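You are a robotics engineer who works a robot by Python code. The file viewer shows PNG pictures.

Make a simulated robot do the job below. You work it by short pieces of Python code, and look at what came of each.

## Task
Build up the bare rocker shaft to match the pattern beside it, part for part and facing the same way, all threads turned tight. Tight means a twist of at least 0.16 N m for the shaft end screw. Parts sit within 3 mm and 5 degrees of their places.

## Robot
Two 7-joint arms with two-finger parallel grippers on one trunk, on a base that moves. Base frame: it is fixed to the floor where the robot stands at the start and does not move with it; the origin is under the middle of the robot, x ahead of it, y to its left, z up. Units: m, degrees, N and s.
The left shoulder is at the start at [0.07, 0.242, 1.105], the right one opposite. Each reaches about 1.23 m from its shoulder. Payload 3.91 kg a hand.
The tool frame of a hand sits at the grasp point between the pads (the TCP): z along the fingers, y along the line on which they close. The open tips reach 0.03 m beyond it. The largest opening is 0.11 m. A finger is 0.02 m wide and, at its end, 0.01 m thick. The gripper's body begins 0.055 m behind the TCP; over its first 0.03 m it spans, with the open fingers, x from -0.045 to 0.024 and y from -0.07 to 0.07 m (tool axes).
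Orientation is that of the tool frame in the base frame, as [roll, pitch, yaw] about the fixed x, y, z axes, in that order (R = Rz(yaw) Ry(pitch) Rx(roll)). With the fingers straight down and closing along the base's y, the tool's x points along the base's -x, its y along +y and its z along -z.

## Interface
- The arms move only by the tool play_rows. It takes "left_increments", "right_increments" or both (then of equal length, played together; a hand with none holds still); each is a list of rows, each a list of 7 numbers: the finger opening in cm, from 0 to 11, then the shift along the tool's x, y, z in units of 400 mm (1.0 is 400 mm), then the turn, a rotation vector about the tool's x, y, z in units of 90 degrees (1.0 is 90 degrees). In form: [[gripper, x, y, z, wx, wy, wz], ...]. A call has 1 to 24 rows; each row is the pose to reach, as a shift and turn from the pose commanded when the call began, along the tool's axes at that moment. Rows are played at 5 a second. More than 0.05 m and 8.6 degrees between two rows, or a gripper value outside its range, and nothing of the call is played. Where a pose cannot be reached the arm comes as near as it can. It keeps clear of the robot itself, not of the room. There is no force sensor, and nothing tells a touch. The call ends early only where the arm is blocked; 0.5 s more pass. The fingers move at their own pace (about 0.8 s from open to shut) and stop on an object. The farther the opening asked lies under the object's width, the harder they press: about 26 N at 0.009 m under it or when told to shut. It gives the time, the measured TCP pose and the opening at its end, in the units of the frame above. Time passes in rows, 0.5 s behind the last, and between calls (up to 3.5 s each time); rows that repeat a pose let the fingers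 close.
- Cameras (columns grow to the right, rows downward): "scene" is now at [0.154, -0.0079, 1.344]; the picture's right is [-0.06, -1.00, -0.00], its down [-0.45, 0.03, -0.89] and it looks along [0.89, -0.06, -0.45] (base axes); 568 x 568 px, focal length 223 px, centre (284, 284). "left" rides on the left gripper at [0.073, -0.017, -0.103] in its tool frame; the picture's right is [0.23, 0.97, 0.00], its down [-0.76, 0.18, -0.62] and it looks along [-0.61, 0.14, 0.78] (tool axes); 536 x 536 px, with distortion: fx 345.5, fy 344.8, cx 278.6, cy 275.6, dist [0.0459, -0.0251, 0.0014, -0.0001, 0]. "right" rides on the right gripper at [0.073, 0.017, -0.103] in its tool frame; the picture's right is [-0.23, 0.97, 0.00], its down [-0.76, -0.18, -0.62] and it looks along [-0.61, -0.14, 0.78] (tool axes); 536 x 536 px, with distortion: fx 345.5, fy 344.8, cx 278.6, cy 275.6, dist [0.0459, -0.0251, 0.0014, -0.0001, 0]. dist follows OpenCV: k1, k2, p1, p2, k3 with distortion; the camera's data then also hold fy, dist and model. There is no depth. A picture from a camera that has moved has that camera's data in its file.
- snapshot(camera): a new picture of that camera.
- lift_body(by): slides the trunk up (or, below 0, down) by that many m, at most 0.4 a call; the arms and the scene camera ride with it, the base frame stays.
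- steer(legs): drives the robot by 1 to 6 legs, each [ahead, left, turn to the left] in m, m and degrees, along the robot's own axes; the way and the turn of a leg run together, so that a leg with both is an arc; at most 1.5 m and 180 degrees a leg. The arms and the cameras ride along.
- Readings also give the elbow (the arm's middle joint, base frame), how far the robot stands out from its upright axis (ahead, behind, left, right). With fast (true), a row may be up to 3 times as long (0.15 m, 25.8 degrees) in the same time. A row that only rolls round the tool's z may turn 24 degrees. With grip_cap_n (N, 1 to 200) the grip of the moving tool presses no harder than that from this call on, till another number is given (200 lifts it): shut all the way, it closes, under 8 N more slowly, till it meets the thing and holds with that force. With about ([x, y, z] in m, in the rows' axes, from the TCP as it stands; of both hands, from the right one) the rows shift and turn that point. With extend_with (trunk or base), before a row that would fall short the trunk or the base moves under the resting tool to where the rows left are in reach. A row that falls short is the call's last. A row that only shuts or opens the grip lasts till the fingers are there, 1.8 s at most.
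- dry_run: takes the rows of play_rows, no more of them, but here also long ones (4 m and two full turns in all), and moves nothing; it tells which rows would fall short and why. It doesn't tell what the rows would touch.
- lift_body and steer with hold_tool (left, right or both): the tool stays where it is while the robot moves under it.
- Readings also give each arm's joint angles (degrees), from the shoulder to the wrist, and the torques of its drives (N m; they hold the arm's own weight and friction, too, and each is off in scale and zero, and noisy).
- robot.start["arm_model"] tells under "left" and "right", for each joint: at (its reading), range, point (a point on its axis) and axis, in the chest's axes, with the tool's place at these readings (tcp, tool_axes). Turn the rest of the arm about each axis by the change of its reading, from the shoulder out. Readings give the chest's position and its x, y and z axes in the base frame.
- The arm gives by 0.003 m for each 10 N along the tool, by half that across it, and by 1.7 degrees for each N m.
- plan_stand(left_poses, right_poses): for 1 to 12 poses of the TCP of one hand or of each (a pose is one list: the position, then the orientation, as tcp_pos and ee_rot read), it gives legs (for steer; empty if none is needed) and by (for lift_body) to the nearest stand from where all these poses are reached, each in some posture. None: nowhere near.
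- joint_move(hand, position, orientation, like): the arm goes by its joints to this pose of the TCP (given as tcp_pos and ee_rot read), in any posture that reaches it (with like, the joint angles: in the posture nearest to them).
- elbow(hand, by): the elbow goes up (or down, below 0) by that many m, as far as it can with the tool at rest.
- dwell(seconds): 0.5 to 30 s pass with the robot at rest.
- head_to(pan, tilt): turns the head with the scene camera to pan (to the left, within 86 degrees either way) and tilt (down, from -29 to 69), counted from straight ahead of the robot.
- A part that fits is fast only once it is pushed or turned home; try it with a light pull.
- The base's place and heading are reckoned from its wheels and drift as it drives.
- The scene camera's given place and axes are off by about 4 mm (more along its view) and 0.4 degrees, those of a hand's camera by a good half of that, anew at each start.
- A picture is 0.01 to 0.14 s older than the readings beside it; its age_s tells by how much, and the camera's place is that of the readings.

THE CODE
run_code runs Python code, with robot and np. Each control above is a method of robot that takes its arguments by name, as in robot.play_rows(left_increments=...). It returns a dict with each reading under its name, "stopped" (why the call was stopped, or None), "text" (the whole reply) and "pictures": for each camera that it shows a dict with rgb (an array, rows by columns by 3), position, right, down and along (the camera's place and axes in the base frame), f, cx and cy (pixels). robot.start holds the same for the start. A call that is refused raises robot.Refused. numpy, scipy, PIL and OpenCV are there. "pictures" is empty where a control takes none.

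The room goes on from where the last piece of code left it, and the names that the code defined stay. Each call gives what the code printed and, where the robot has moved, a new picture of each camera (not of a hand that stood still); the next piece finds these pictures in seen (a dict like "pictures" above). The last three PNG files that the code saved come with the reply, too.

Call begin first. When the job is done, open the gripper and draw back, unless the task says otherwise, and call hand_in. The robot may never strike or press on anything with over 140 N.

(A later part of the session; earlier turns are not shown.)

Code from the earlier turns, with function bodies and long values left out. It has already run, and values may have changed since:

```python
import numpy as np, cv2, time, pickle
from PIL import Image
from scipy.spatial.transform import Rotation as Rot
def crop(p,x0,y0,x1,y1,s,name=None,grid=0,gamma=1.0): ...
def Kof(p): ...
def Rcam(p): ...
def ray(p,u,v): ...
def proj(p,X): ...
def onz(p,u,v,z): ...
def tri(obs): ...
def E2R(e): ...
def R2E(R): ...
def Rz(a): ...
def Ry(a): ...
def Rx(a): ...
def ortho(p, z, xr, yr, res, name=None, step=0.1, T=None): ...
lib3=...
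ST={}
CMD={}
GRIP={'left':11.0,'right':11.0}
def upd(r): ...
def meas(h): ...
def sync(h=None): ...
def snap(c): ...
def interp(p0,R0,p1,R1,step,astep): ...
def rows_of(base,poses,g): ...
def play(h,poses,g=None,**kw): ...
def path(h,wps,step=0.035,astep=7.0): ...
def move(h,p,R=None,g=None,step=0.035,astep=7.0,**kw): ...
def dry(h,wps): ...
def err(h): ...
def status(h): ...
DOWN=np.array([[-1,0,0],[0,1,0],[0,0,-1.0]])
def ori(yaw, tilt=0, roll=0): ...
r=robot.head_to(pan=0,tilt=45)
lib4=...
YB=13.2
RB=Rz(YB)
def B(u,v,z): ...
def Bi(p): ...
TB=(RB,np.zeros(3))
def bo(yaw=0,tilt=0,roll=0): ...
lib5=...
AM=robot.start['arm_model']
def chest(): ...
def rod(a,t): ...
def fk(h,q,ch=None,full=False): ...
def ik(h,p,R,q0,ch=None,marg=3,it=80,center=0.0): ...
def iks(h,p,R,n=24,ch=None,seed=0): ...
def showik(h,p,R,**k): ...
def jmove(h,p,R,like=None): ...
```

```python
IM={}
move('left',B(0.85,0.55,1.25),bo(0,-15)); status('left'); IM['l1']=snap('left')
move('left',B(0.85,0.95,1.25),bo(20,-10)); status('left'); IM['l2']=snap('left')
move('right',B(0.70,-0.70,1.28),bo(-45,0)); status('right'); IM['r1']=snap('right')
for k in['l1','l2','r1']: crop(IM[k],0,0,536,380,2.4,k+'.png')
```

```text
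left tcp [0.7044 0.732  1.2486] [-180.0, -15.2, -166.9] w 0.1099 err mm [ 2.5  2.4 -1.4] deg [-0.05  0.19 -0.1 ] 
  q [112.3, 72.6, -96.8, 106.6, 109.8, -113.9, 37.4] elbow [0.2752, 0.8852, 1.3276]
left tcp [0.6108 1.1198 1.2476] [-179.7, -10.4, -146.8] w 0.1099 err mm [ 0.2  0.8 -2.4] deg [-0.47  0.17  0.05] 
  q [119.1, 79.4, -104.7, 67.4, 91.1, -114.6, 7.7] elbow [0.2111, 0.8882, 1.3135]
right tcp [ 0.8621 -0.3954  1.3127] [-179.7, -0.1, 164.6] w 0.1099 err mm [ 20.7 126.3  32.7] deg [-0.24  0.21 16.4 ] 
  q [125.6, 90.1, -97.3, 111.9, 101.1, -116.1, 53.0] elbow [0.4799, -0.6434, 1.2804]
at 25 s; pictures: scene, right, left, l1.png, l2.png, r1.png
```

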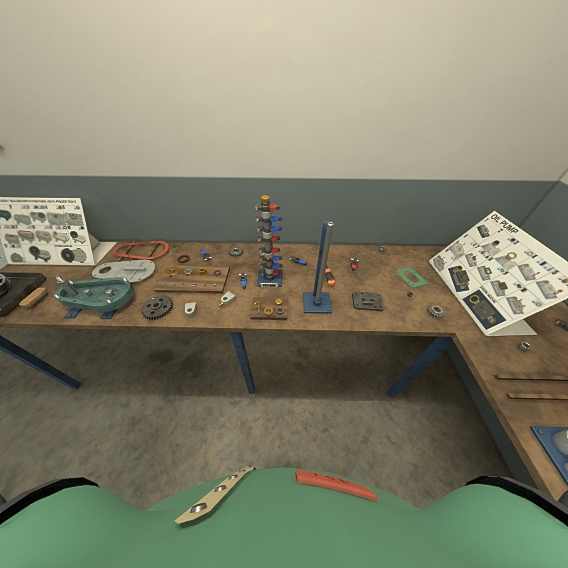

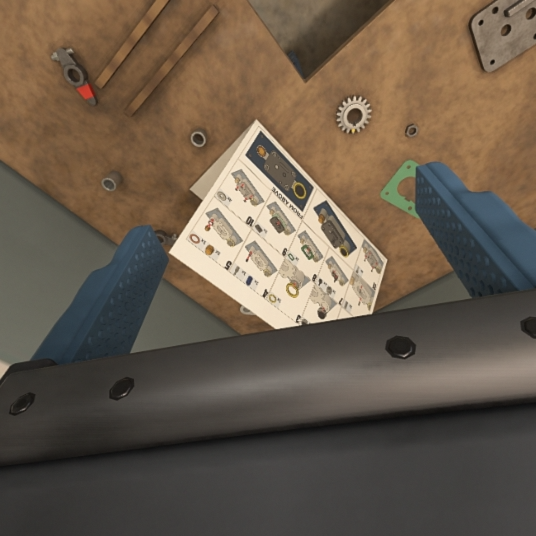

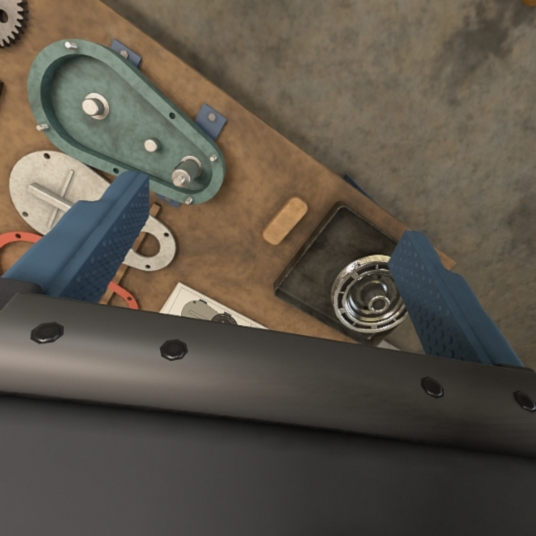

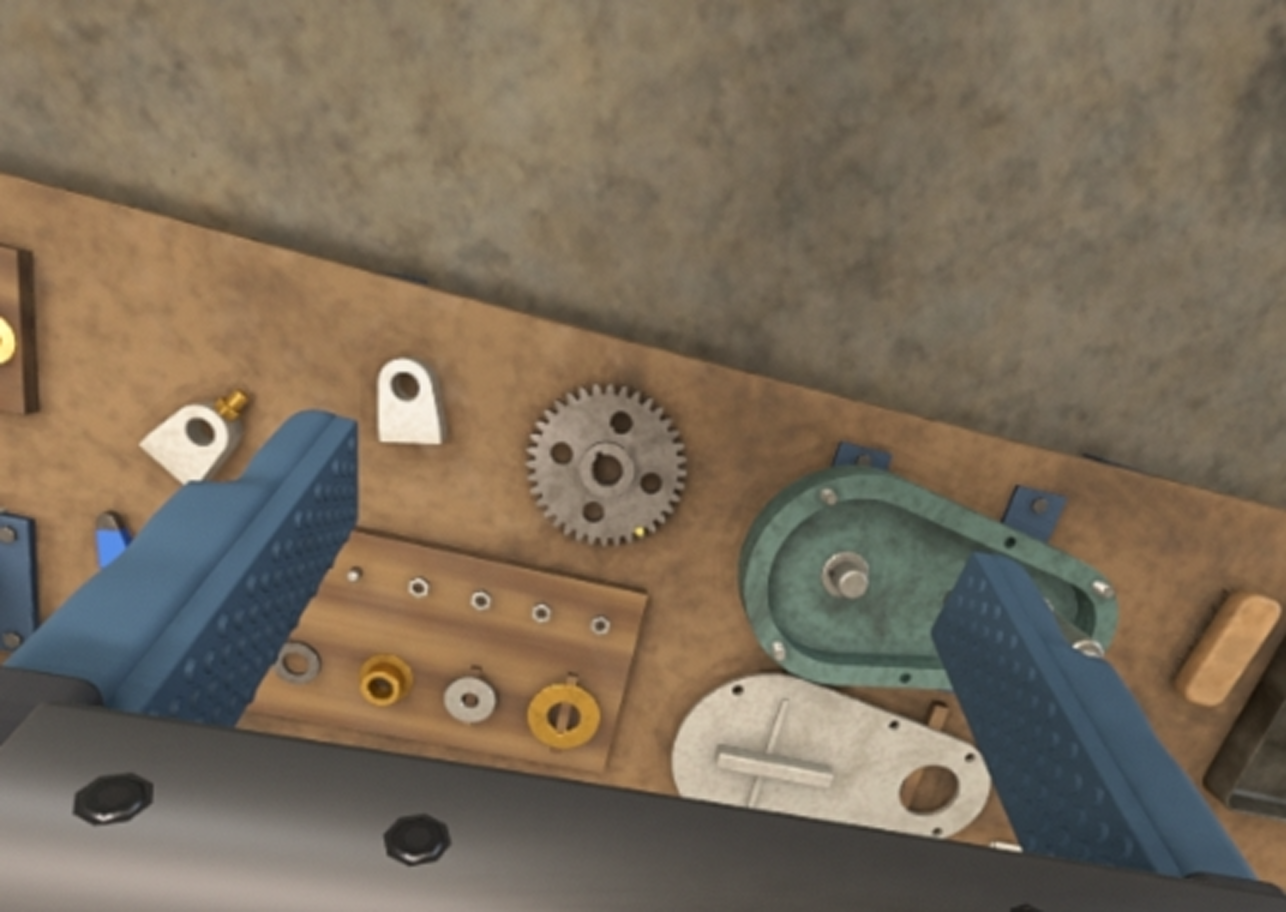

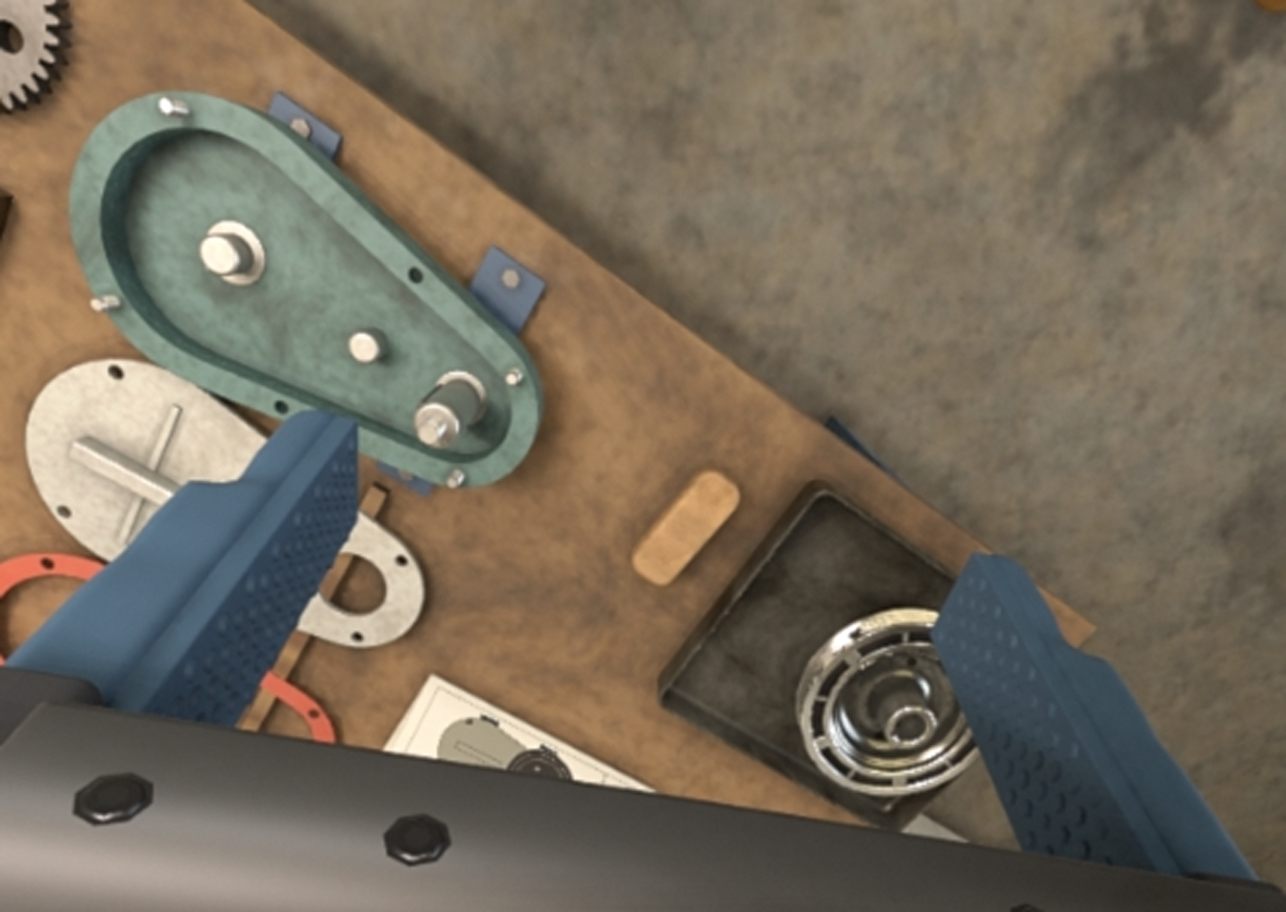

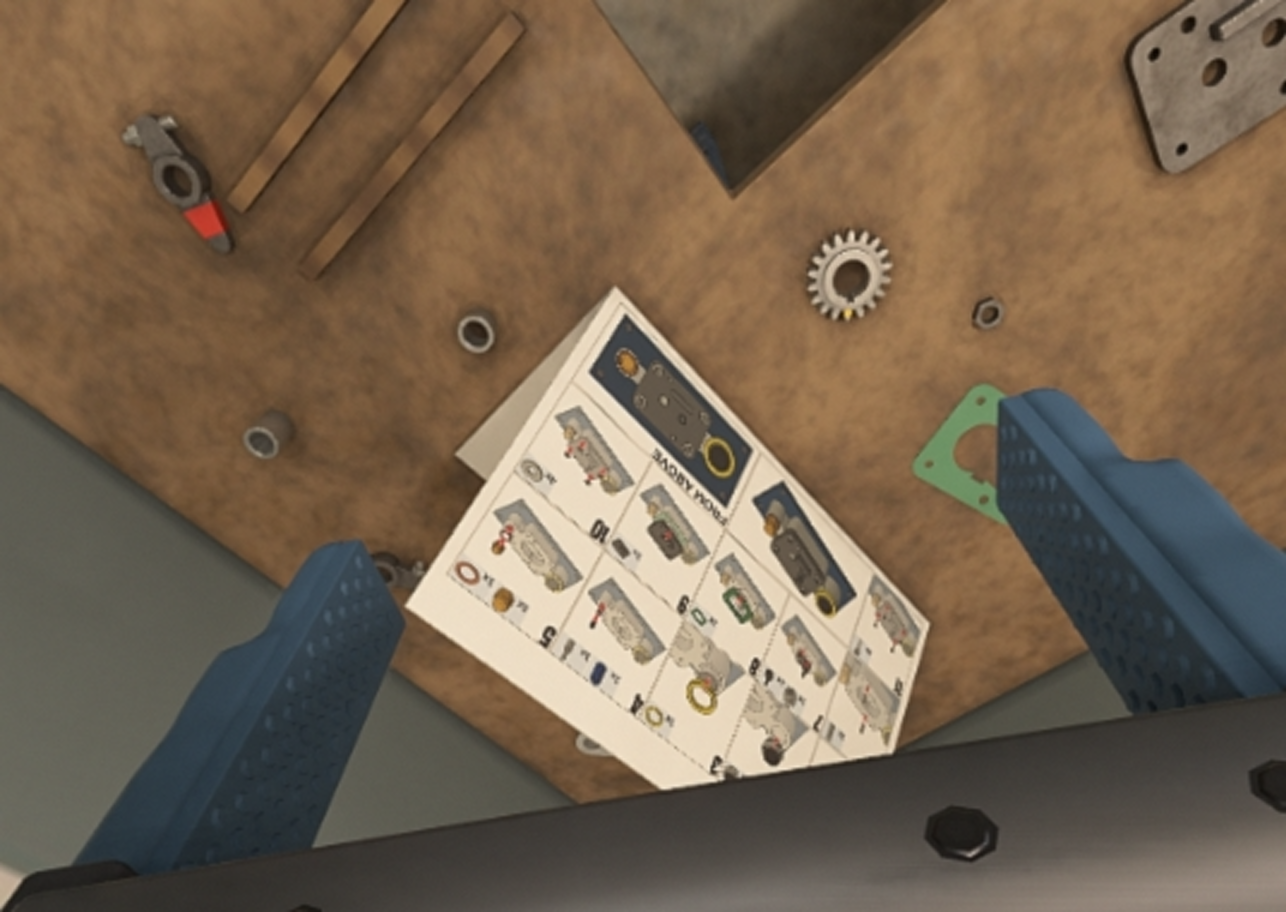

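```python
print(ST['text'][:600]); print([k for k in ST])
sync('right')
r=upd(robot.elbow(hand='right',by=0.25)); print(r['text'][:300]); status('right')
print(dry('right',[(B(0.80,-0.85,1.28),bo(0,0))]))
showik('right',B(0.80,-0.85,1.28),bo(0,0))
```

```text
time: 25.0
left_tcp_pos: [0.6102, 1.121, 1.2466]
left_ee_rot: [-179.7, -10.5, -146.8]
left_grip_width: 0.1099
left_joint angles: [120.6, 79.4, -107.7, 67.2, 91.9, -113.5, 7.6]
left_joint torques: [24.08, -44.37, 23.32, 1.65, 0.15, -1.0, -0.67]
left_elbow: [0.2082, 0.8875, 1.3203]
right_tcp_pos: [0.8621, -0.3954, 1.3127]
right_ee_rot: [-179.7, -0.1, 164.6]
right_grip_width: 0.1099
right_joint angles: [125.6, 90.1, -97.3, 111.9, 101.1, -116.1, 53.0]
right_joint torques: [18.72, -30.26, 19.57, -2.4, -0.08, -0.2, 0.19]
right_elbow: [0.4799, -0.6434, 1.2804]
right hand out of reach, approached as f
['stopped', 'time', 'left_tcp_pos', 'left_ee_rot', 'left_grip_width', 'left_joint angles', 'left_joint torques', 'left_elbow', 'right_tcp_pos', 'right_ee_rot', 'right_grip_width', 'right_joint angles', 'right_joint torques', 'right_elbow', 'trunk travel left (down, up)', 'robot x, y, heading', 'stands out', 'chest position', 'chest axes', 'head pan, tilt', "left joints allow a turn about the tool's z of", 'text', 'taken', 'right hand out of reach, approached as far as the arm can', "right joints allow a turn about the tool's z of"]
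time: 25.5
left_tcp_pos: [0.6102, 1.1196, 1.2465]
left_ee_rot: [-179.7, -10.4, -146.8]
left_grip_width: 0.1099
left_joint angles: [120.4, 79.4, -107.8, 67.4, 92.0, -113.1, 7.6]
left_joint torques: [20.93, -37.27, 20.13, 1.32, 0.13, -0.31, -0.37]
left_elbow: [0.2142, 0.8892, 1.3244]
right_tcp_pos: [0
right tcp [ 0.8615 -0.3948  1.3136] [-179.7, 0.0, 164.7] w 0.1099 err mm [-0.6  0.6  0.9] deg [-0.03 -0.1   0.1 ] 
  q [125.5, 90.2, -97.5, 112.1, 100.9, -115.7, 52.9] elbow [0.4791, -0.6386, 1.2819]
every row is in reach
   [129.  16. 109.  77.  45.  75. 100.] margin 38 elbow(B) [ 0.69 -0.37  1.58]
   [ -3. 119. -13.  77. 123. -82. -18.] margin 28 elbow(B) [ 0.34 -0.67  1.52]
   [ 111.   13.   90.   77. -111.  -90.  -90.] margin 25 elbow(B) [ 0.77 -0.35  1.45]
   [108.  14.  87.  77.  73.  93.  89.] margin 22 elbow(B) [ 0.78 -0.35  1.43]
   [-11. 131. -24.  77. -39.  72. 153.] margin 16 elbow(B) [ 0.38 -0.61  1.6 ]
   [ -22.   95.   39.   77.   91. -107.  -10.] margin 8 elbow(B) [ 0.34 -0.73  1.32]
   [ 104.   87.  -82.   77.   86. -112.  -11.] margin 3 elbow(B) [ 0.35 -0.73  1.29]
at 26 s; pictures: scene
```

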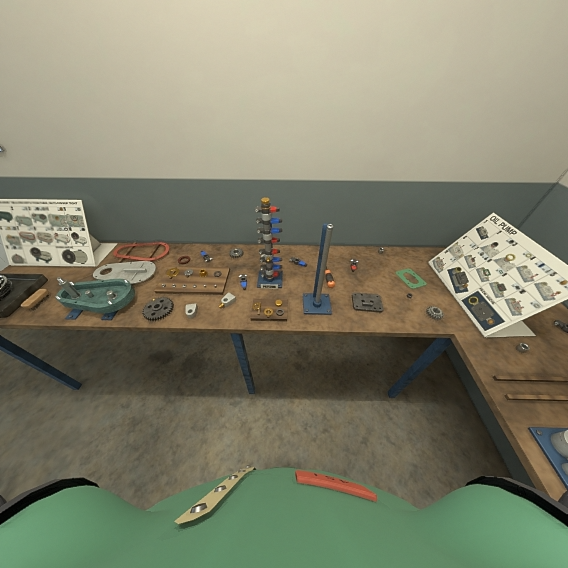

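```python
lib6=r'''
def extra(t):
    return '\n'.join(l for l in t.split('\n') if not any(l.startswith(k) for k in('time','left_','right_','trunk travel','robot x','stands out','chest ','head pan')))
def play(h,poses,g=None,**kw):
    if g is not None: GRIP[h]=g
    i=0
    while i<len(poses):
        n=min(24,len(poses)-i)
        while n>1 and max(Rot.from_matrix(CMD[h][1].T@poses[j][1]).magnitude() for j in range(i,i+n))>np.radians(170): n-=1
        ch=poses[i:i+n]
        r=robot.play_rows(**{h+'_increments':rows_of(CMD[h],ch,GRIP[h])},**kw); upd(r); ST['text']=r['text']
        CMD[h]=(np.array(ch[-1][0],float),ch[-1][1])
        if r['stopped'] or 'out of reach' in r['text']:
            print('STOPPED',r['stopped'],extra(r['text'])); sync(h); raise RuntimeError('stopped')
        x='\n'.join(l for l in extra(r['text']).split('\n') if 'allow a turn' not in l and l.strip())
        if x: print('NOTE',x)
        i+=n
    return r
'''
open('lib.py','a').write(lib6); exec(lib6)
print(extra(r['text']))
move('right',B(0.80,-0.85,1.28),bo(0,0)); status('right'); IM['r2']=snap('right')
print(extra(ST['text']))
crop(IM['r2'],0,0,536,380,2.4,'a.png')
move('left',B(0.85,0.45,1.25),bo(0,0)); status('left'); IM['l3']=snap('left')
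crop(IM['l3'],0,0,536,380,2.4,'b.png')
```

```text
right hand out of reach, approached as far as the arm can: row 1
right tcp [ 0.9725 -0.6464  1.2797] [179.7, 0.3, -166.9] w 0.1099 err mm [-0.5 -1.5 -0.3] deg [ 0.36 -0.22 -0.1 ] 
  q [115.7, 88.1, -93.1, 78.5, 86.6, -111.7, -10.1] elbow [0.4977, -0.6327, 1.2875]
right joints allow a turn about the tool's z of: [180.0, -160.0]
left tcp [0.7276 0.6335 1.2511] [-180.0, 0.1, -166.6] w 0.1099 err mm [2.8 1.3 1.1] deg [ 0.02 -0.1   0.2 ] 
  q [119.5, 70.3, -103.8, 117.5, 104.9, -97.6, 47.1] elbow [0.2843, 0.8773, 1.3664]
at 32 s; pictures: scene, right, left, a.png, b.png
```

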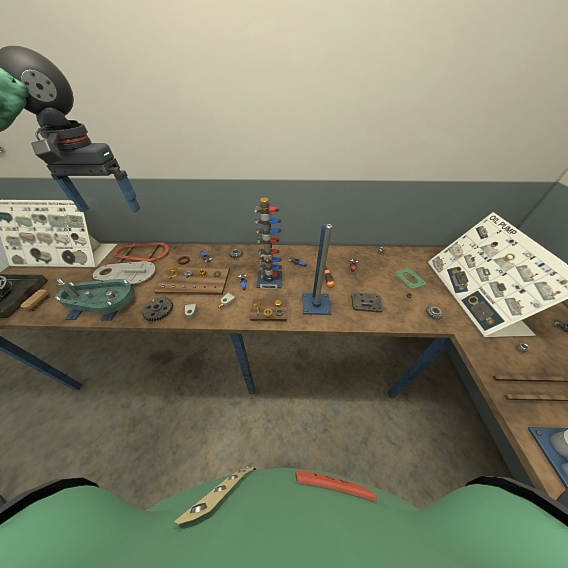

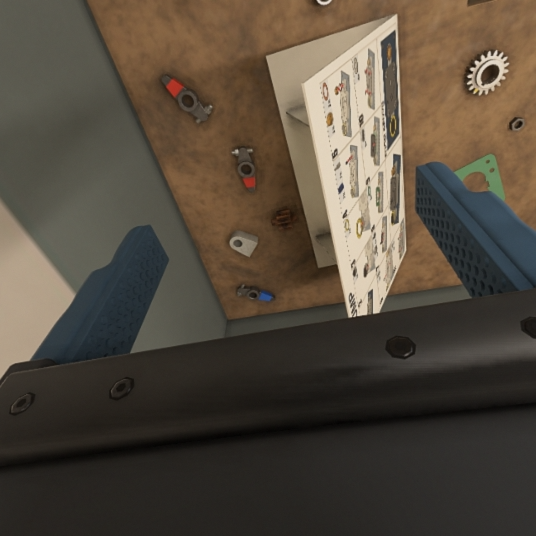

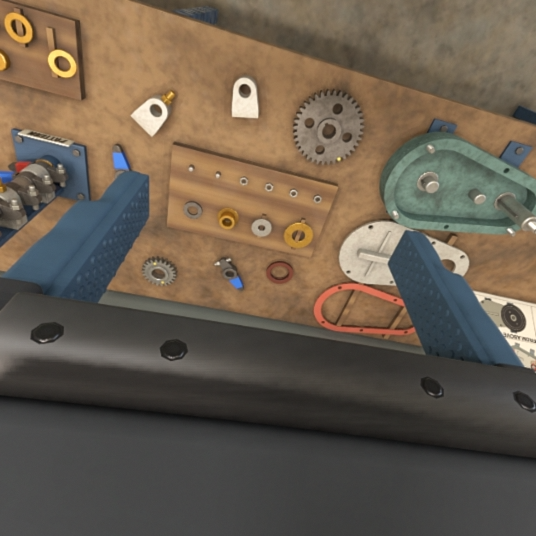

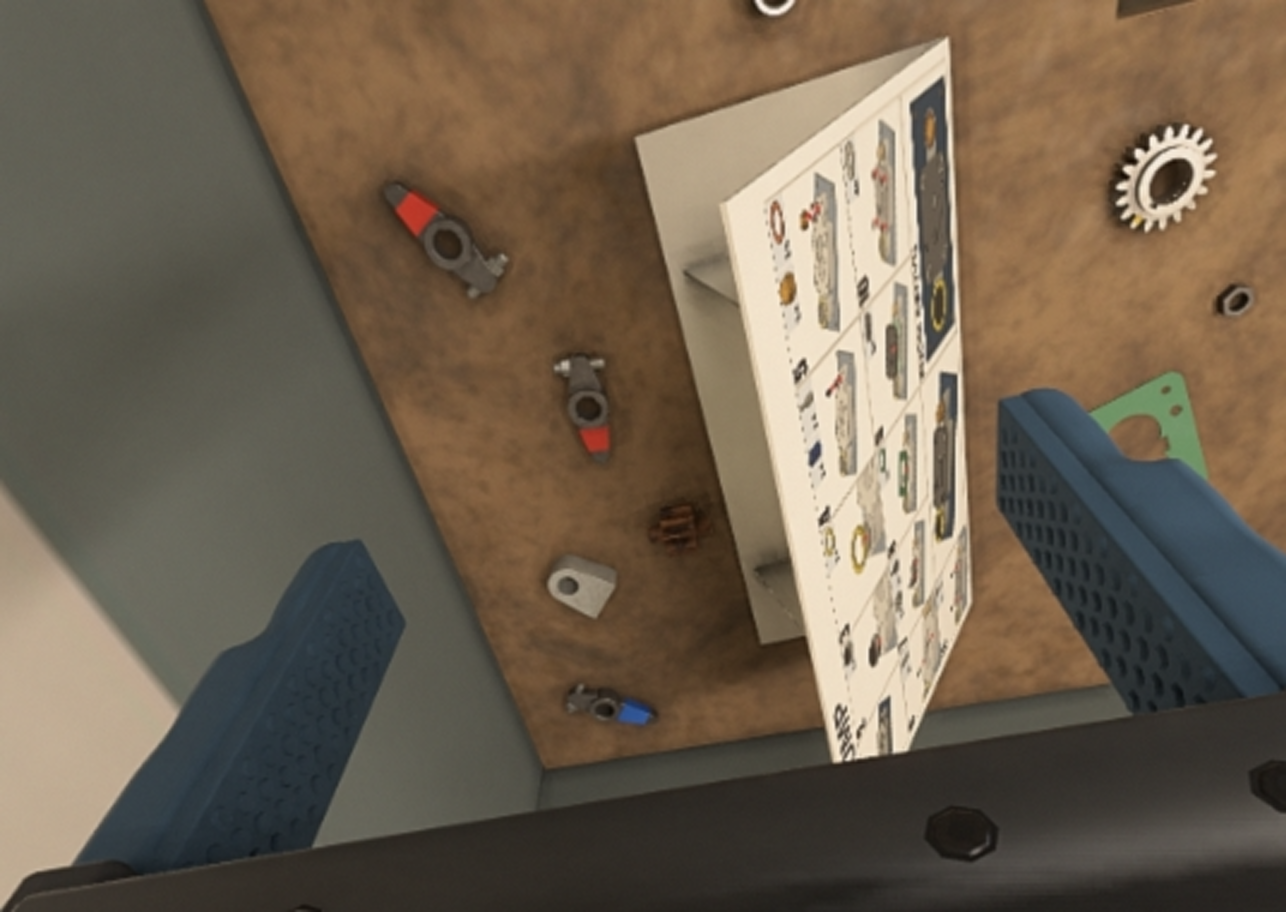

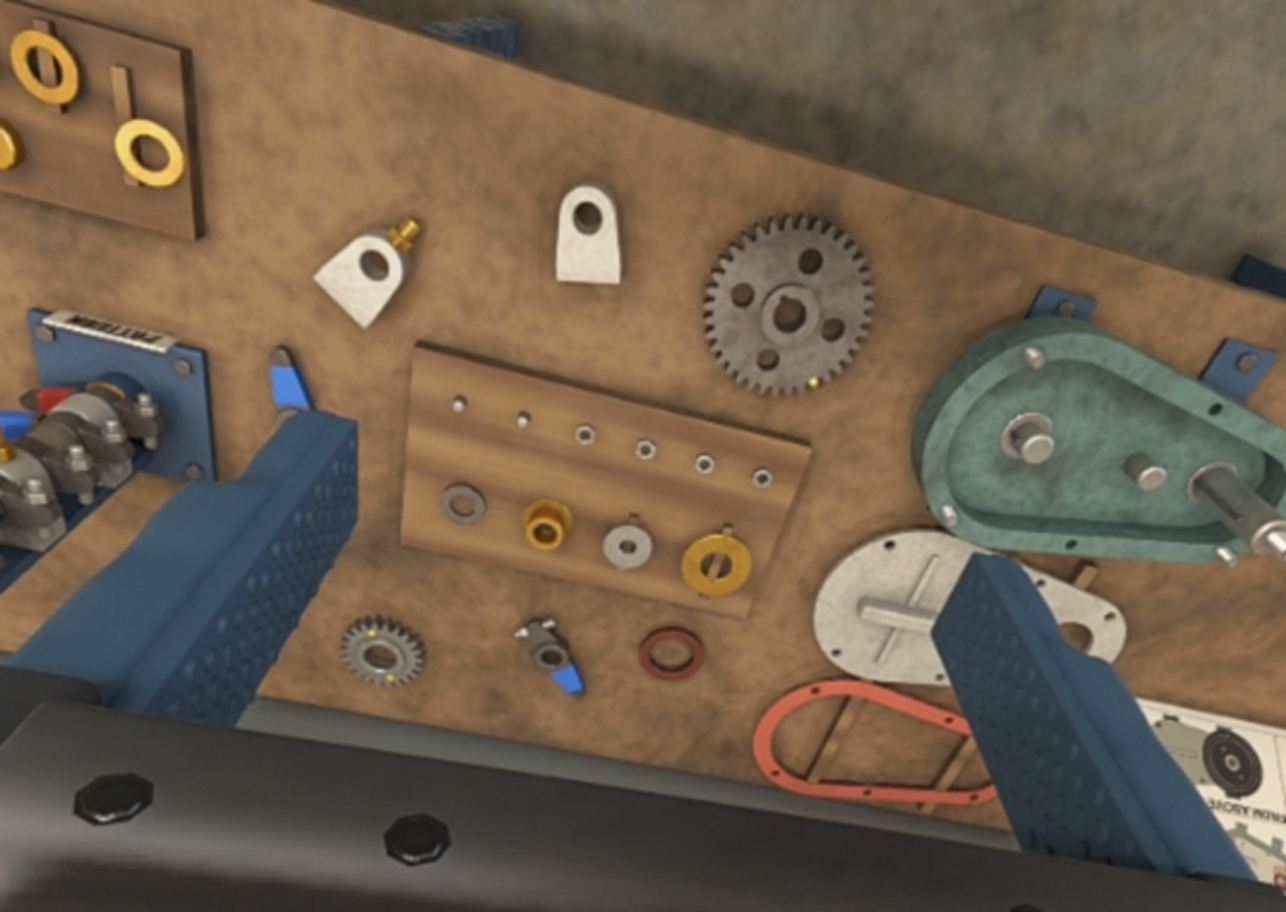

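```python
ortho(IM['l3'],0.77,(0.75,1.4),(-0.1,0.9),0.001,'a.png',T=TB)
wp=[(B(0.85,0.30,1.25),bo(0,40)),(B(0.90,0.125,1.12),bo(0,65))]
print(dry('left',wp))
play('left',path('left',wp)); status('left'); IM['p1']=snap('left')
```

```text
every row is in reach
left tcp [0.8462 0.3284 1.1195] [-179.2, 64.9, -166.2] w 0.1099 err mm [-1.5  1.2 -0.5] deg [-0.35  0.02 -0.12] 
  q [100.5, 40.0, -110.1, 135.5, 21.1, -87.6, 106.0] elbow [0.5609, 0.7601, 1.3351]
at 35 s; pictures: scene, left, a.png
```

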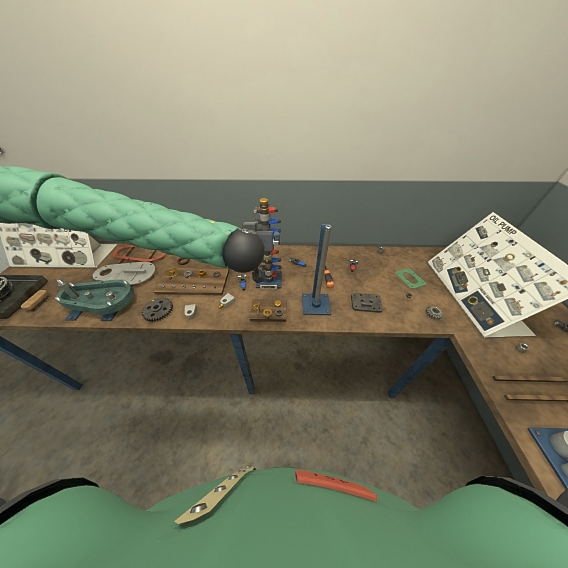

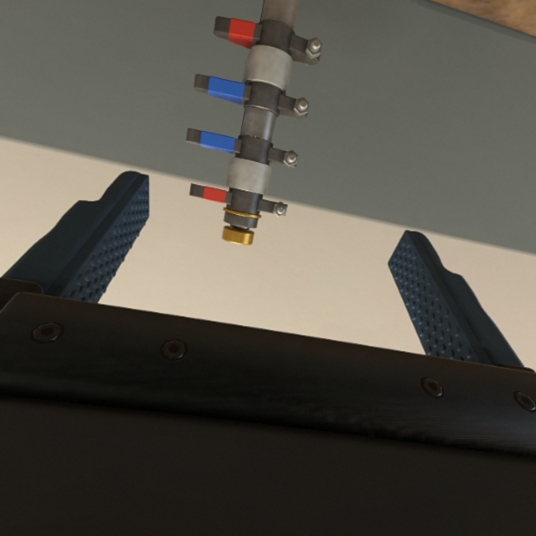

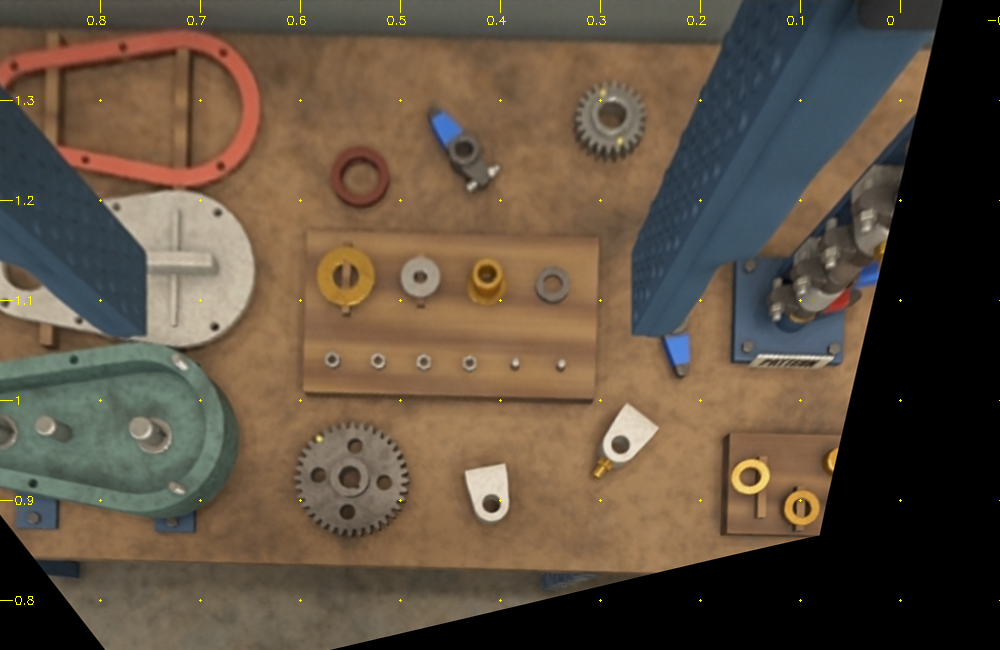

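```python
lib7=r'''
def plane(p,O,ex,ey,xr,yr,res,name=None,step=0.01,gamma=1.0,lab=1000):
    xs=np.arange(xr[0],xr[1],res); ys=np.arange(yr[1],yr[0],-res)
    XX,YY=np.meshgrid(xs,ys)
    W=np.array(O)+XX.ravel()[:,None]*np.array(ex)+YY.ravel()[:,None]*np.array(ey)
    uv=proj(p,W).astype(np.float32); c=(W-p['position'])@Rcam(p); uv[(c[:,2]<0.01)]=-10
    im=cv2.remap(np.ascontiguousarray(p['rgb']).astype(np.uint8),uv[:,0].reshape(XX.shape),uv[:,1].reshape(XX.shape),cv2.INTER_CUBIC)
    if gamma!=1.0: im=(255*(im/255.0)**gamma).astype(np.uint8)
    if step:
        for y in np.arange(np.ceil(yr[0]/step)*step,yr[1],step):
            Y=int(round((yr[1]-y)/res)); cv2.line(im,(0,Y),(10,Y),(255,255,0),1); cv2.putText(im,'%d'%round(y*lab),(12,Y+4),0,0.38,(255,255,0),1)
        for x in np.arange(np.ceil(xr[0]/step)*step,xr[1],step):
            X=int(round((x-xr[0])/res)); cv2.line(im,(X,0),(X,10),(255,255,0),1); cv2.putText(im,'%d'%round(x*lab),(X-10,22),0,0.38,(255,255,0),1)
    if name: Image.fromarray(im).save(name)
    return im
def save(ims,name,axis=1):
    if not isinstance(ims,list): ims=[ims]
    m=max(i.shape[1-axis] for i in ims)
    ims=[np.pad(i,((0,m-i.shape[0]),(0,4),(0,0)) if axis==1 else ((0,4),(0,m-i.shape[1]),(0,0))) for i in ims]
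    Image.fromarray(np.concatenate(ims,axis)).save(name)
def side(p,u,v,zr,w=0.06,res=0.0002,gamma=0.8,step=0.01):
    O=B(u,v,0); d=O-p['position']; d[2]=0; d/=np.linalg.norm(d); ex=np.cross(d,[0,0,1.0])
    return plane(p,O,ex,[0,0,1.0],(-w,w),zr,res,step=step,gamma=gamma)
'''
open('lib.py','a').write(lib7); exec(lib7)
print(Bi(tri([(IM['p1'],238,237),(seen['scene'],264,203)])[0]))
for k,z in [('p2',1.15),('p3',1.08),('p4',1.01),('p5',0.95)]:
    move('left',B(0.97,0.125,z),bo(0,65)); IM[k]=snap('left')
status('left')
save([side(IM[k],1.085,0.105,(z-0.1,z+0.06)) for k,z in [('p2',1.12),('p3',1.05)]],'a.png')
save([side(IM[k],1.085,0.105,(z-0.1,z+0.06)) for k,z in [('p4',0.98),('p5',0.92)]],'b.png')
```

```text
[1.0779 0.1119 1.1368]
left tcp [0.9171 0.3424 0.9501] [-179.4, 64.7, -166.2] w 0.1099 err mm [ 1.3 -0.8  0.1] deg [-0.32  0.23  0.06] 
  q [88.4, 36.0, -116.7, 121.0, 6.2, -79.4, 110.8] elbow [0.5878, 0.7358, 1.2393]
at 39 s; pictures: scene, left, a.png, b.png
```

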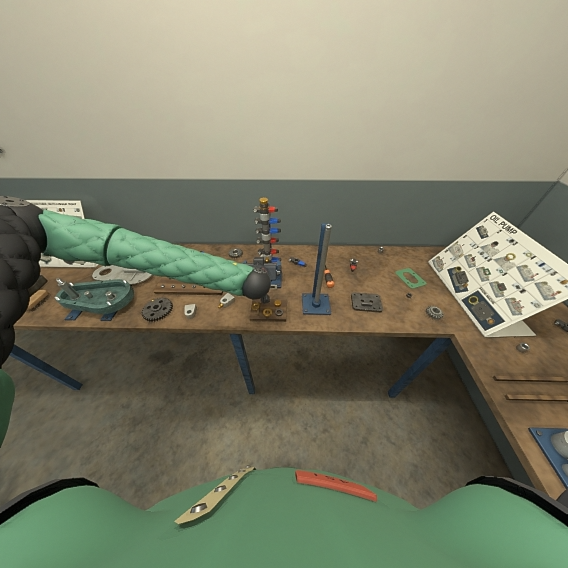

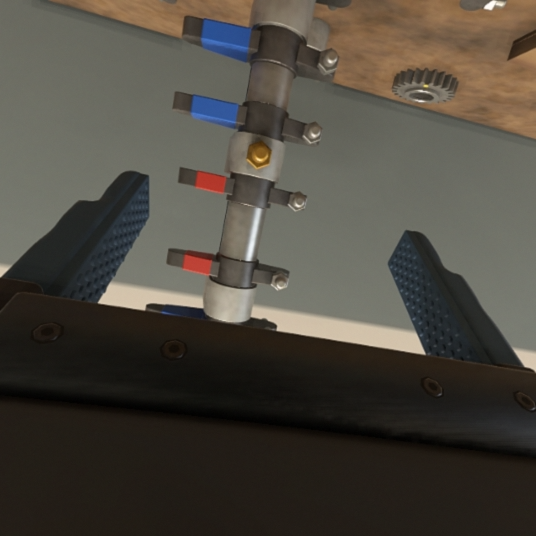

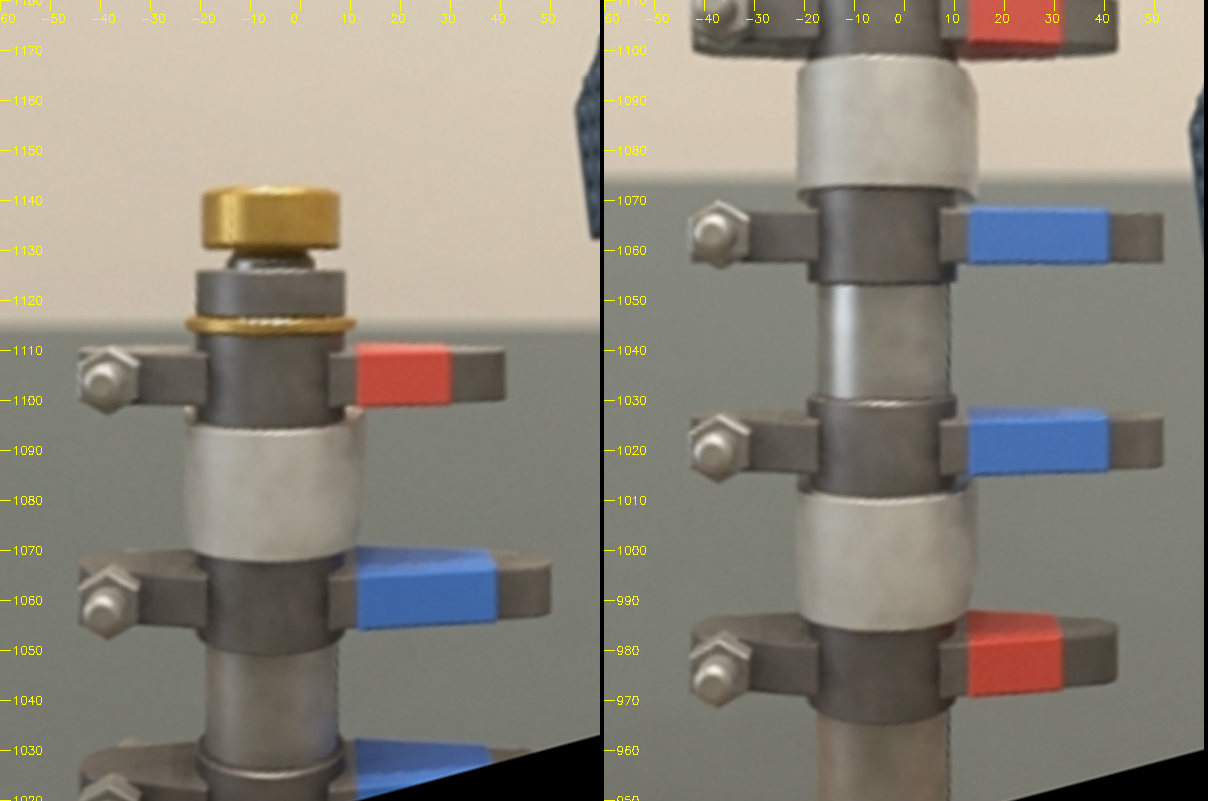

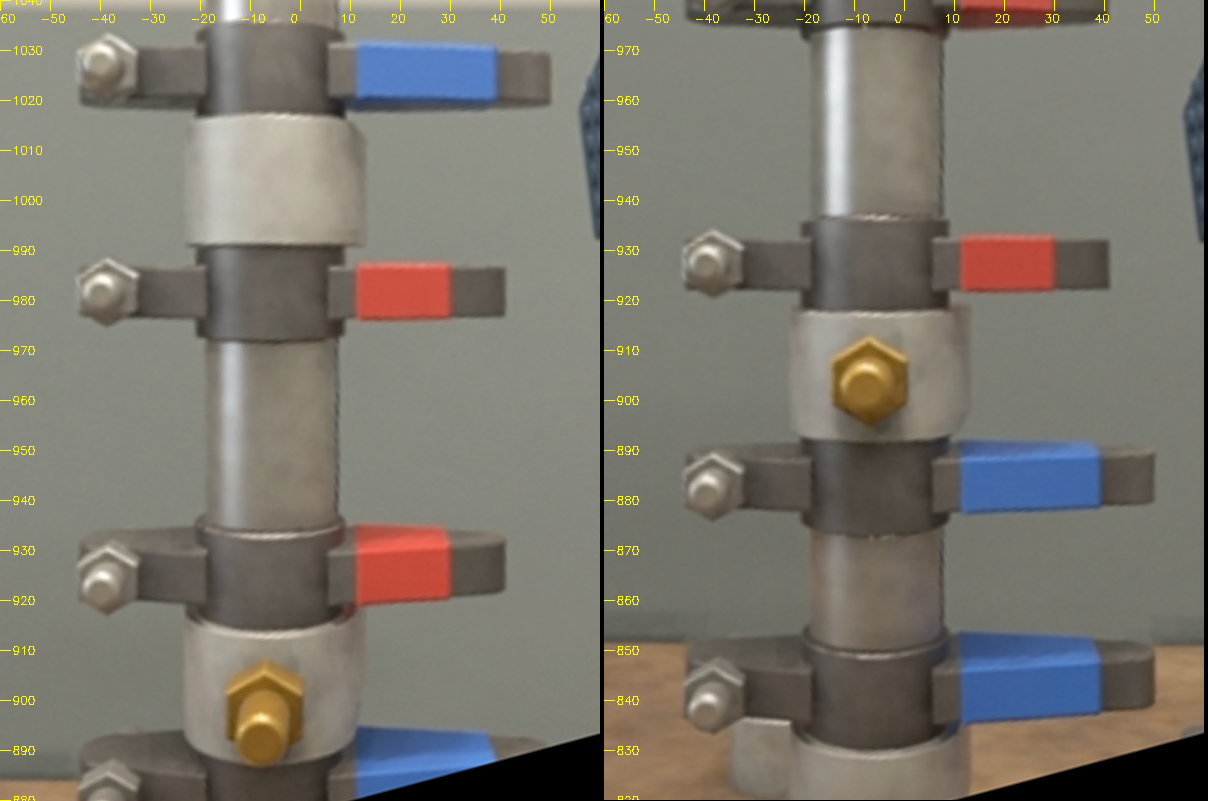

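```python
move('left',B(0.96,0.125,0.88),bo(0,60)); IM['p6']=snap('left')
move('left',B(0.94,0.125,0.90),bo(0,25)); IM['p7']=snap('left')
move('left',B(0.92,0.125,0.88),bo(0,0)); IM['t1']=snap('left')
status('left')
save([side(IM['p6'],1.085,0.11,(0.75,0.91)),side(IM['p7'],1.085,0.11,(0.75,0.91))],'a.png')
save(crop(IM['p7'],0,0,536,360,2.4)[::-1,::-1].copy(),'b.png')
save(crop(IM['t1'],0,0,536,360,2.4)[::-1,::-1].copy(),'c.png')
```

```text
left tcp [0.8674 0.3309 0.8802] [-179.9, -0.1, -166.8] w 0.1099 err mm [ 0.3 -0.9  0.2] deg [-0.12  0.07  0.  ] 
  q [91.0, 34.0, -112.6, 107.9, 83.3, -68.4, 75.1] elbow [0.6076, 0.7242, 1.262]
at 44 s; pictures: scene, left, a.png, b.png, c.png
```

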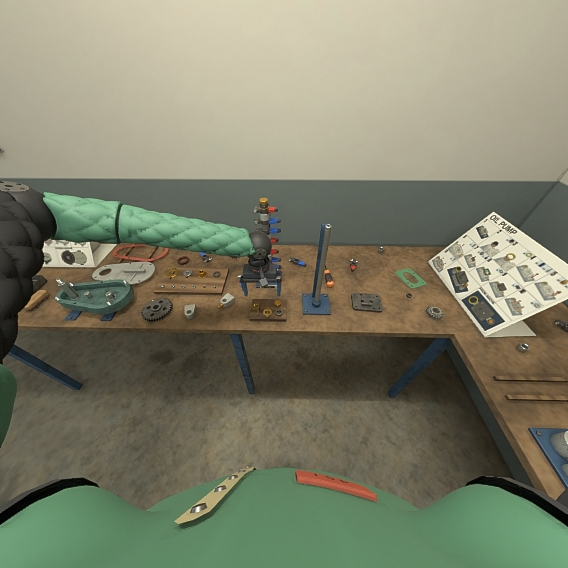

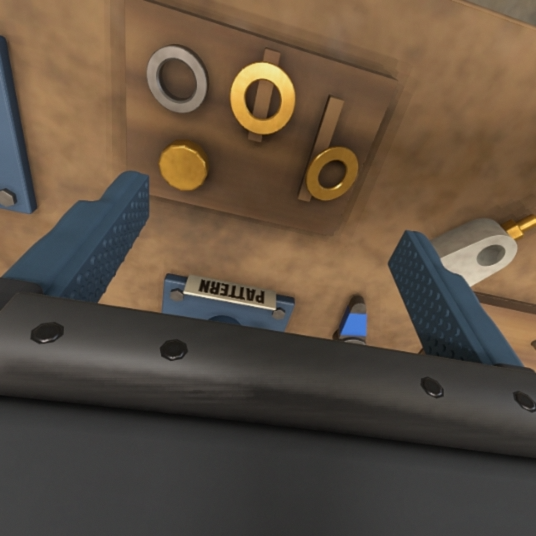

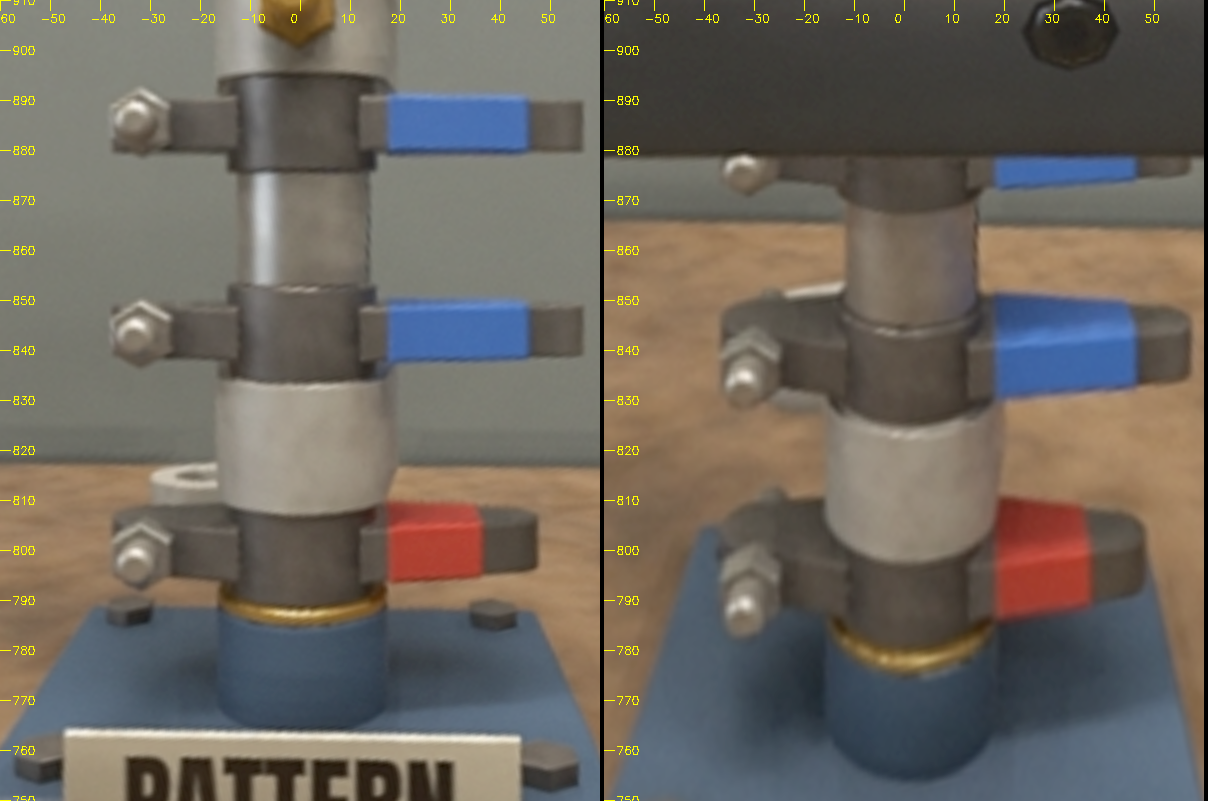

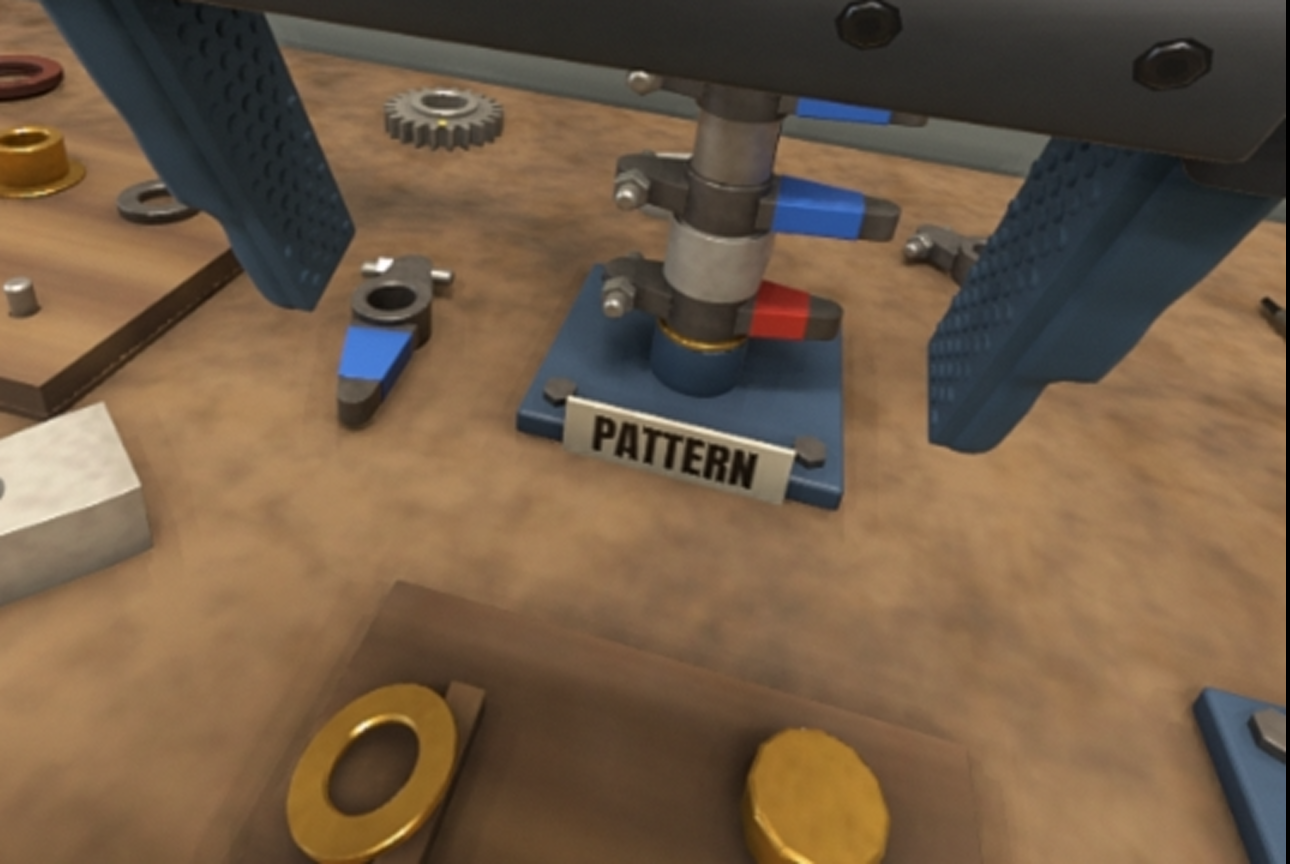

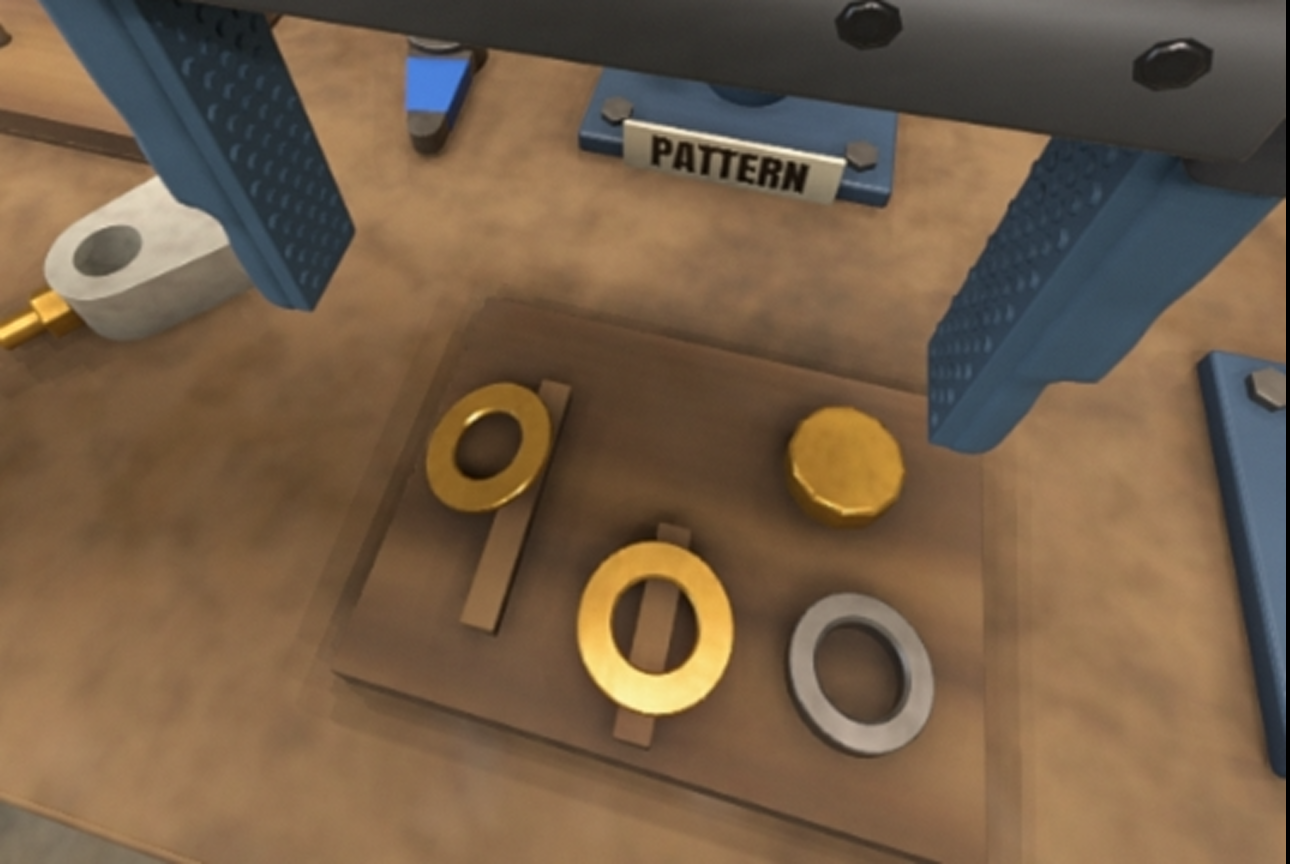

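```python
lib8=r'''
def settle(t=0.5): return upd(robot.dwell(seconds=t))
def look(h,p,R,**k):
    move(h,p,R,**k); settle(0.6); return snap(h)
'''
open('lib.py','a').write(lib8); exec(lib8)
CAL={'left':[],'right':[]}
move('left',B(0.90,0.30,0.95),bo(0,0))
def aim(T,R,d):
    # put point T at tool coords (0,0,d)
    return T-R@np.array([0.0,0,d])
T=B(0.97,0.40,0.77)
for yaw,tilt,d in [(0,0,0.12),(0,0,0.2),(0,25,0.13),(0,-20,0.16),(-45,0,0.12),(-45,30,0.16),(-90,0,0.13),(-90,25,0.2),(-20,10,0.09),(35,0,0.13),(35,20,0.18),(60,-10,0.16)]:
    R=bo(yaw,tilt); CAL['left'].append(look('left',aim(T,R,d),R)); e=err('left'); print(e[0].round(1),e[1].round(2))
status('left')
save([np.concatenate([crop(CAL['left'][i+j],0,0,536,360,0.6) for j in range(4)],1) for i in (0,4,8)],'a.png',0)
```

```text
[ 0.8 -2.3  0.3] [0.1  0.02 0.1 ]
[ 1.7 -2.2 -2.4] [0.1  0.02 0.1 ]
[ 1.7 -0.2 -2. ] [-0.03  0.51  0.14]
[ 1.7  0.2 -1.3] [-0.21  0.05 -0.03]
[ 0.6 -1.5 -0.8] [-0.34  0.21  0.1 ]
[ 0.1 -1.1 -0.5] [-0.11 -0.17 -0.  ]
[ 0.8  0.1 -1.8] [-0.14  0.17 -0.  ]
[ 1.1 -0.  -0.8] [-0.19 -0.05 -0.3 ]
[ 1.5  0.7 -2. ] [-0.2   0.02  0.07]
[ 1.1  0.8 -1.6] [ 0.15 -0.13 -0.1 ]
[ 1.7 -1.  -0. ] [-0.41 -0.01 -0.  ]
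[ 2.   1.2 -1.9] [-0.12 -0.07 -0.08]
left tcp [0.8631 0.6387 0.9257] [-179.9, -10.1, -106.9] w 0.1099 err mm [ 2.   1.2 -1.9] deg [-0.12 -0.07 -0.08] 
  q [92.7, 58.0, -109.5, 98.1, 99.4, -70.9, 96.5] elbow [0.4189, 0.8517, 1.2664]
at 76 s; pictures: scene, left, a.png
```

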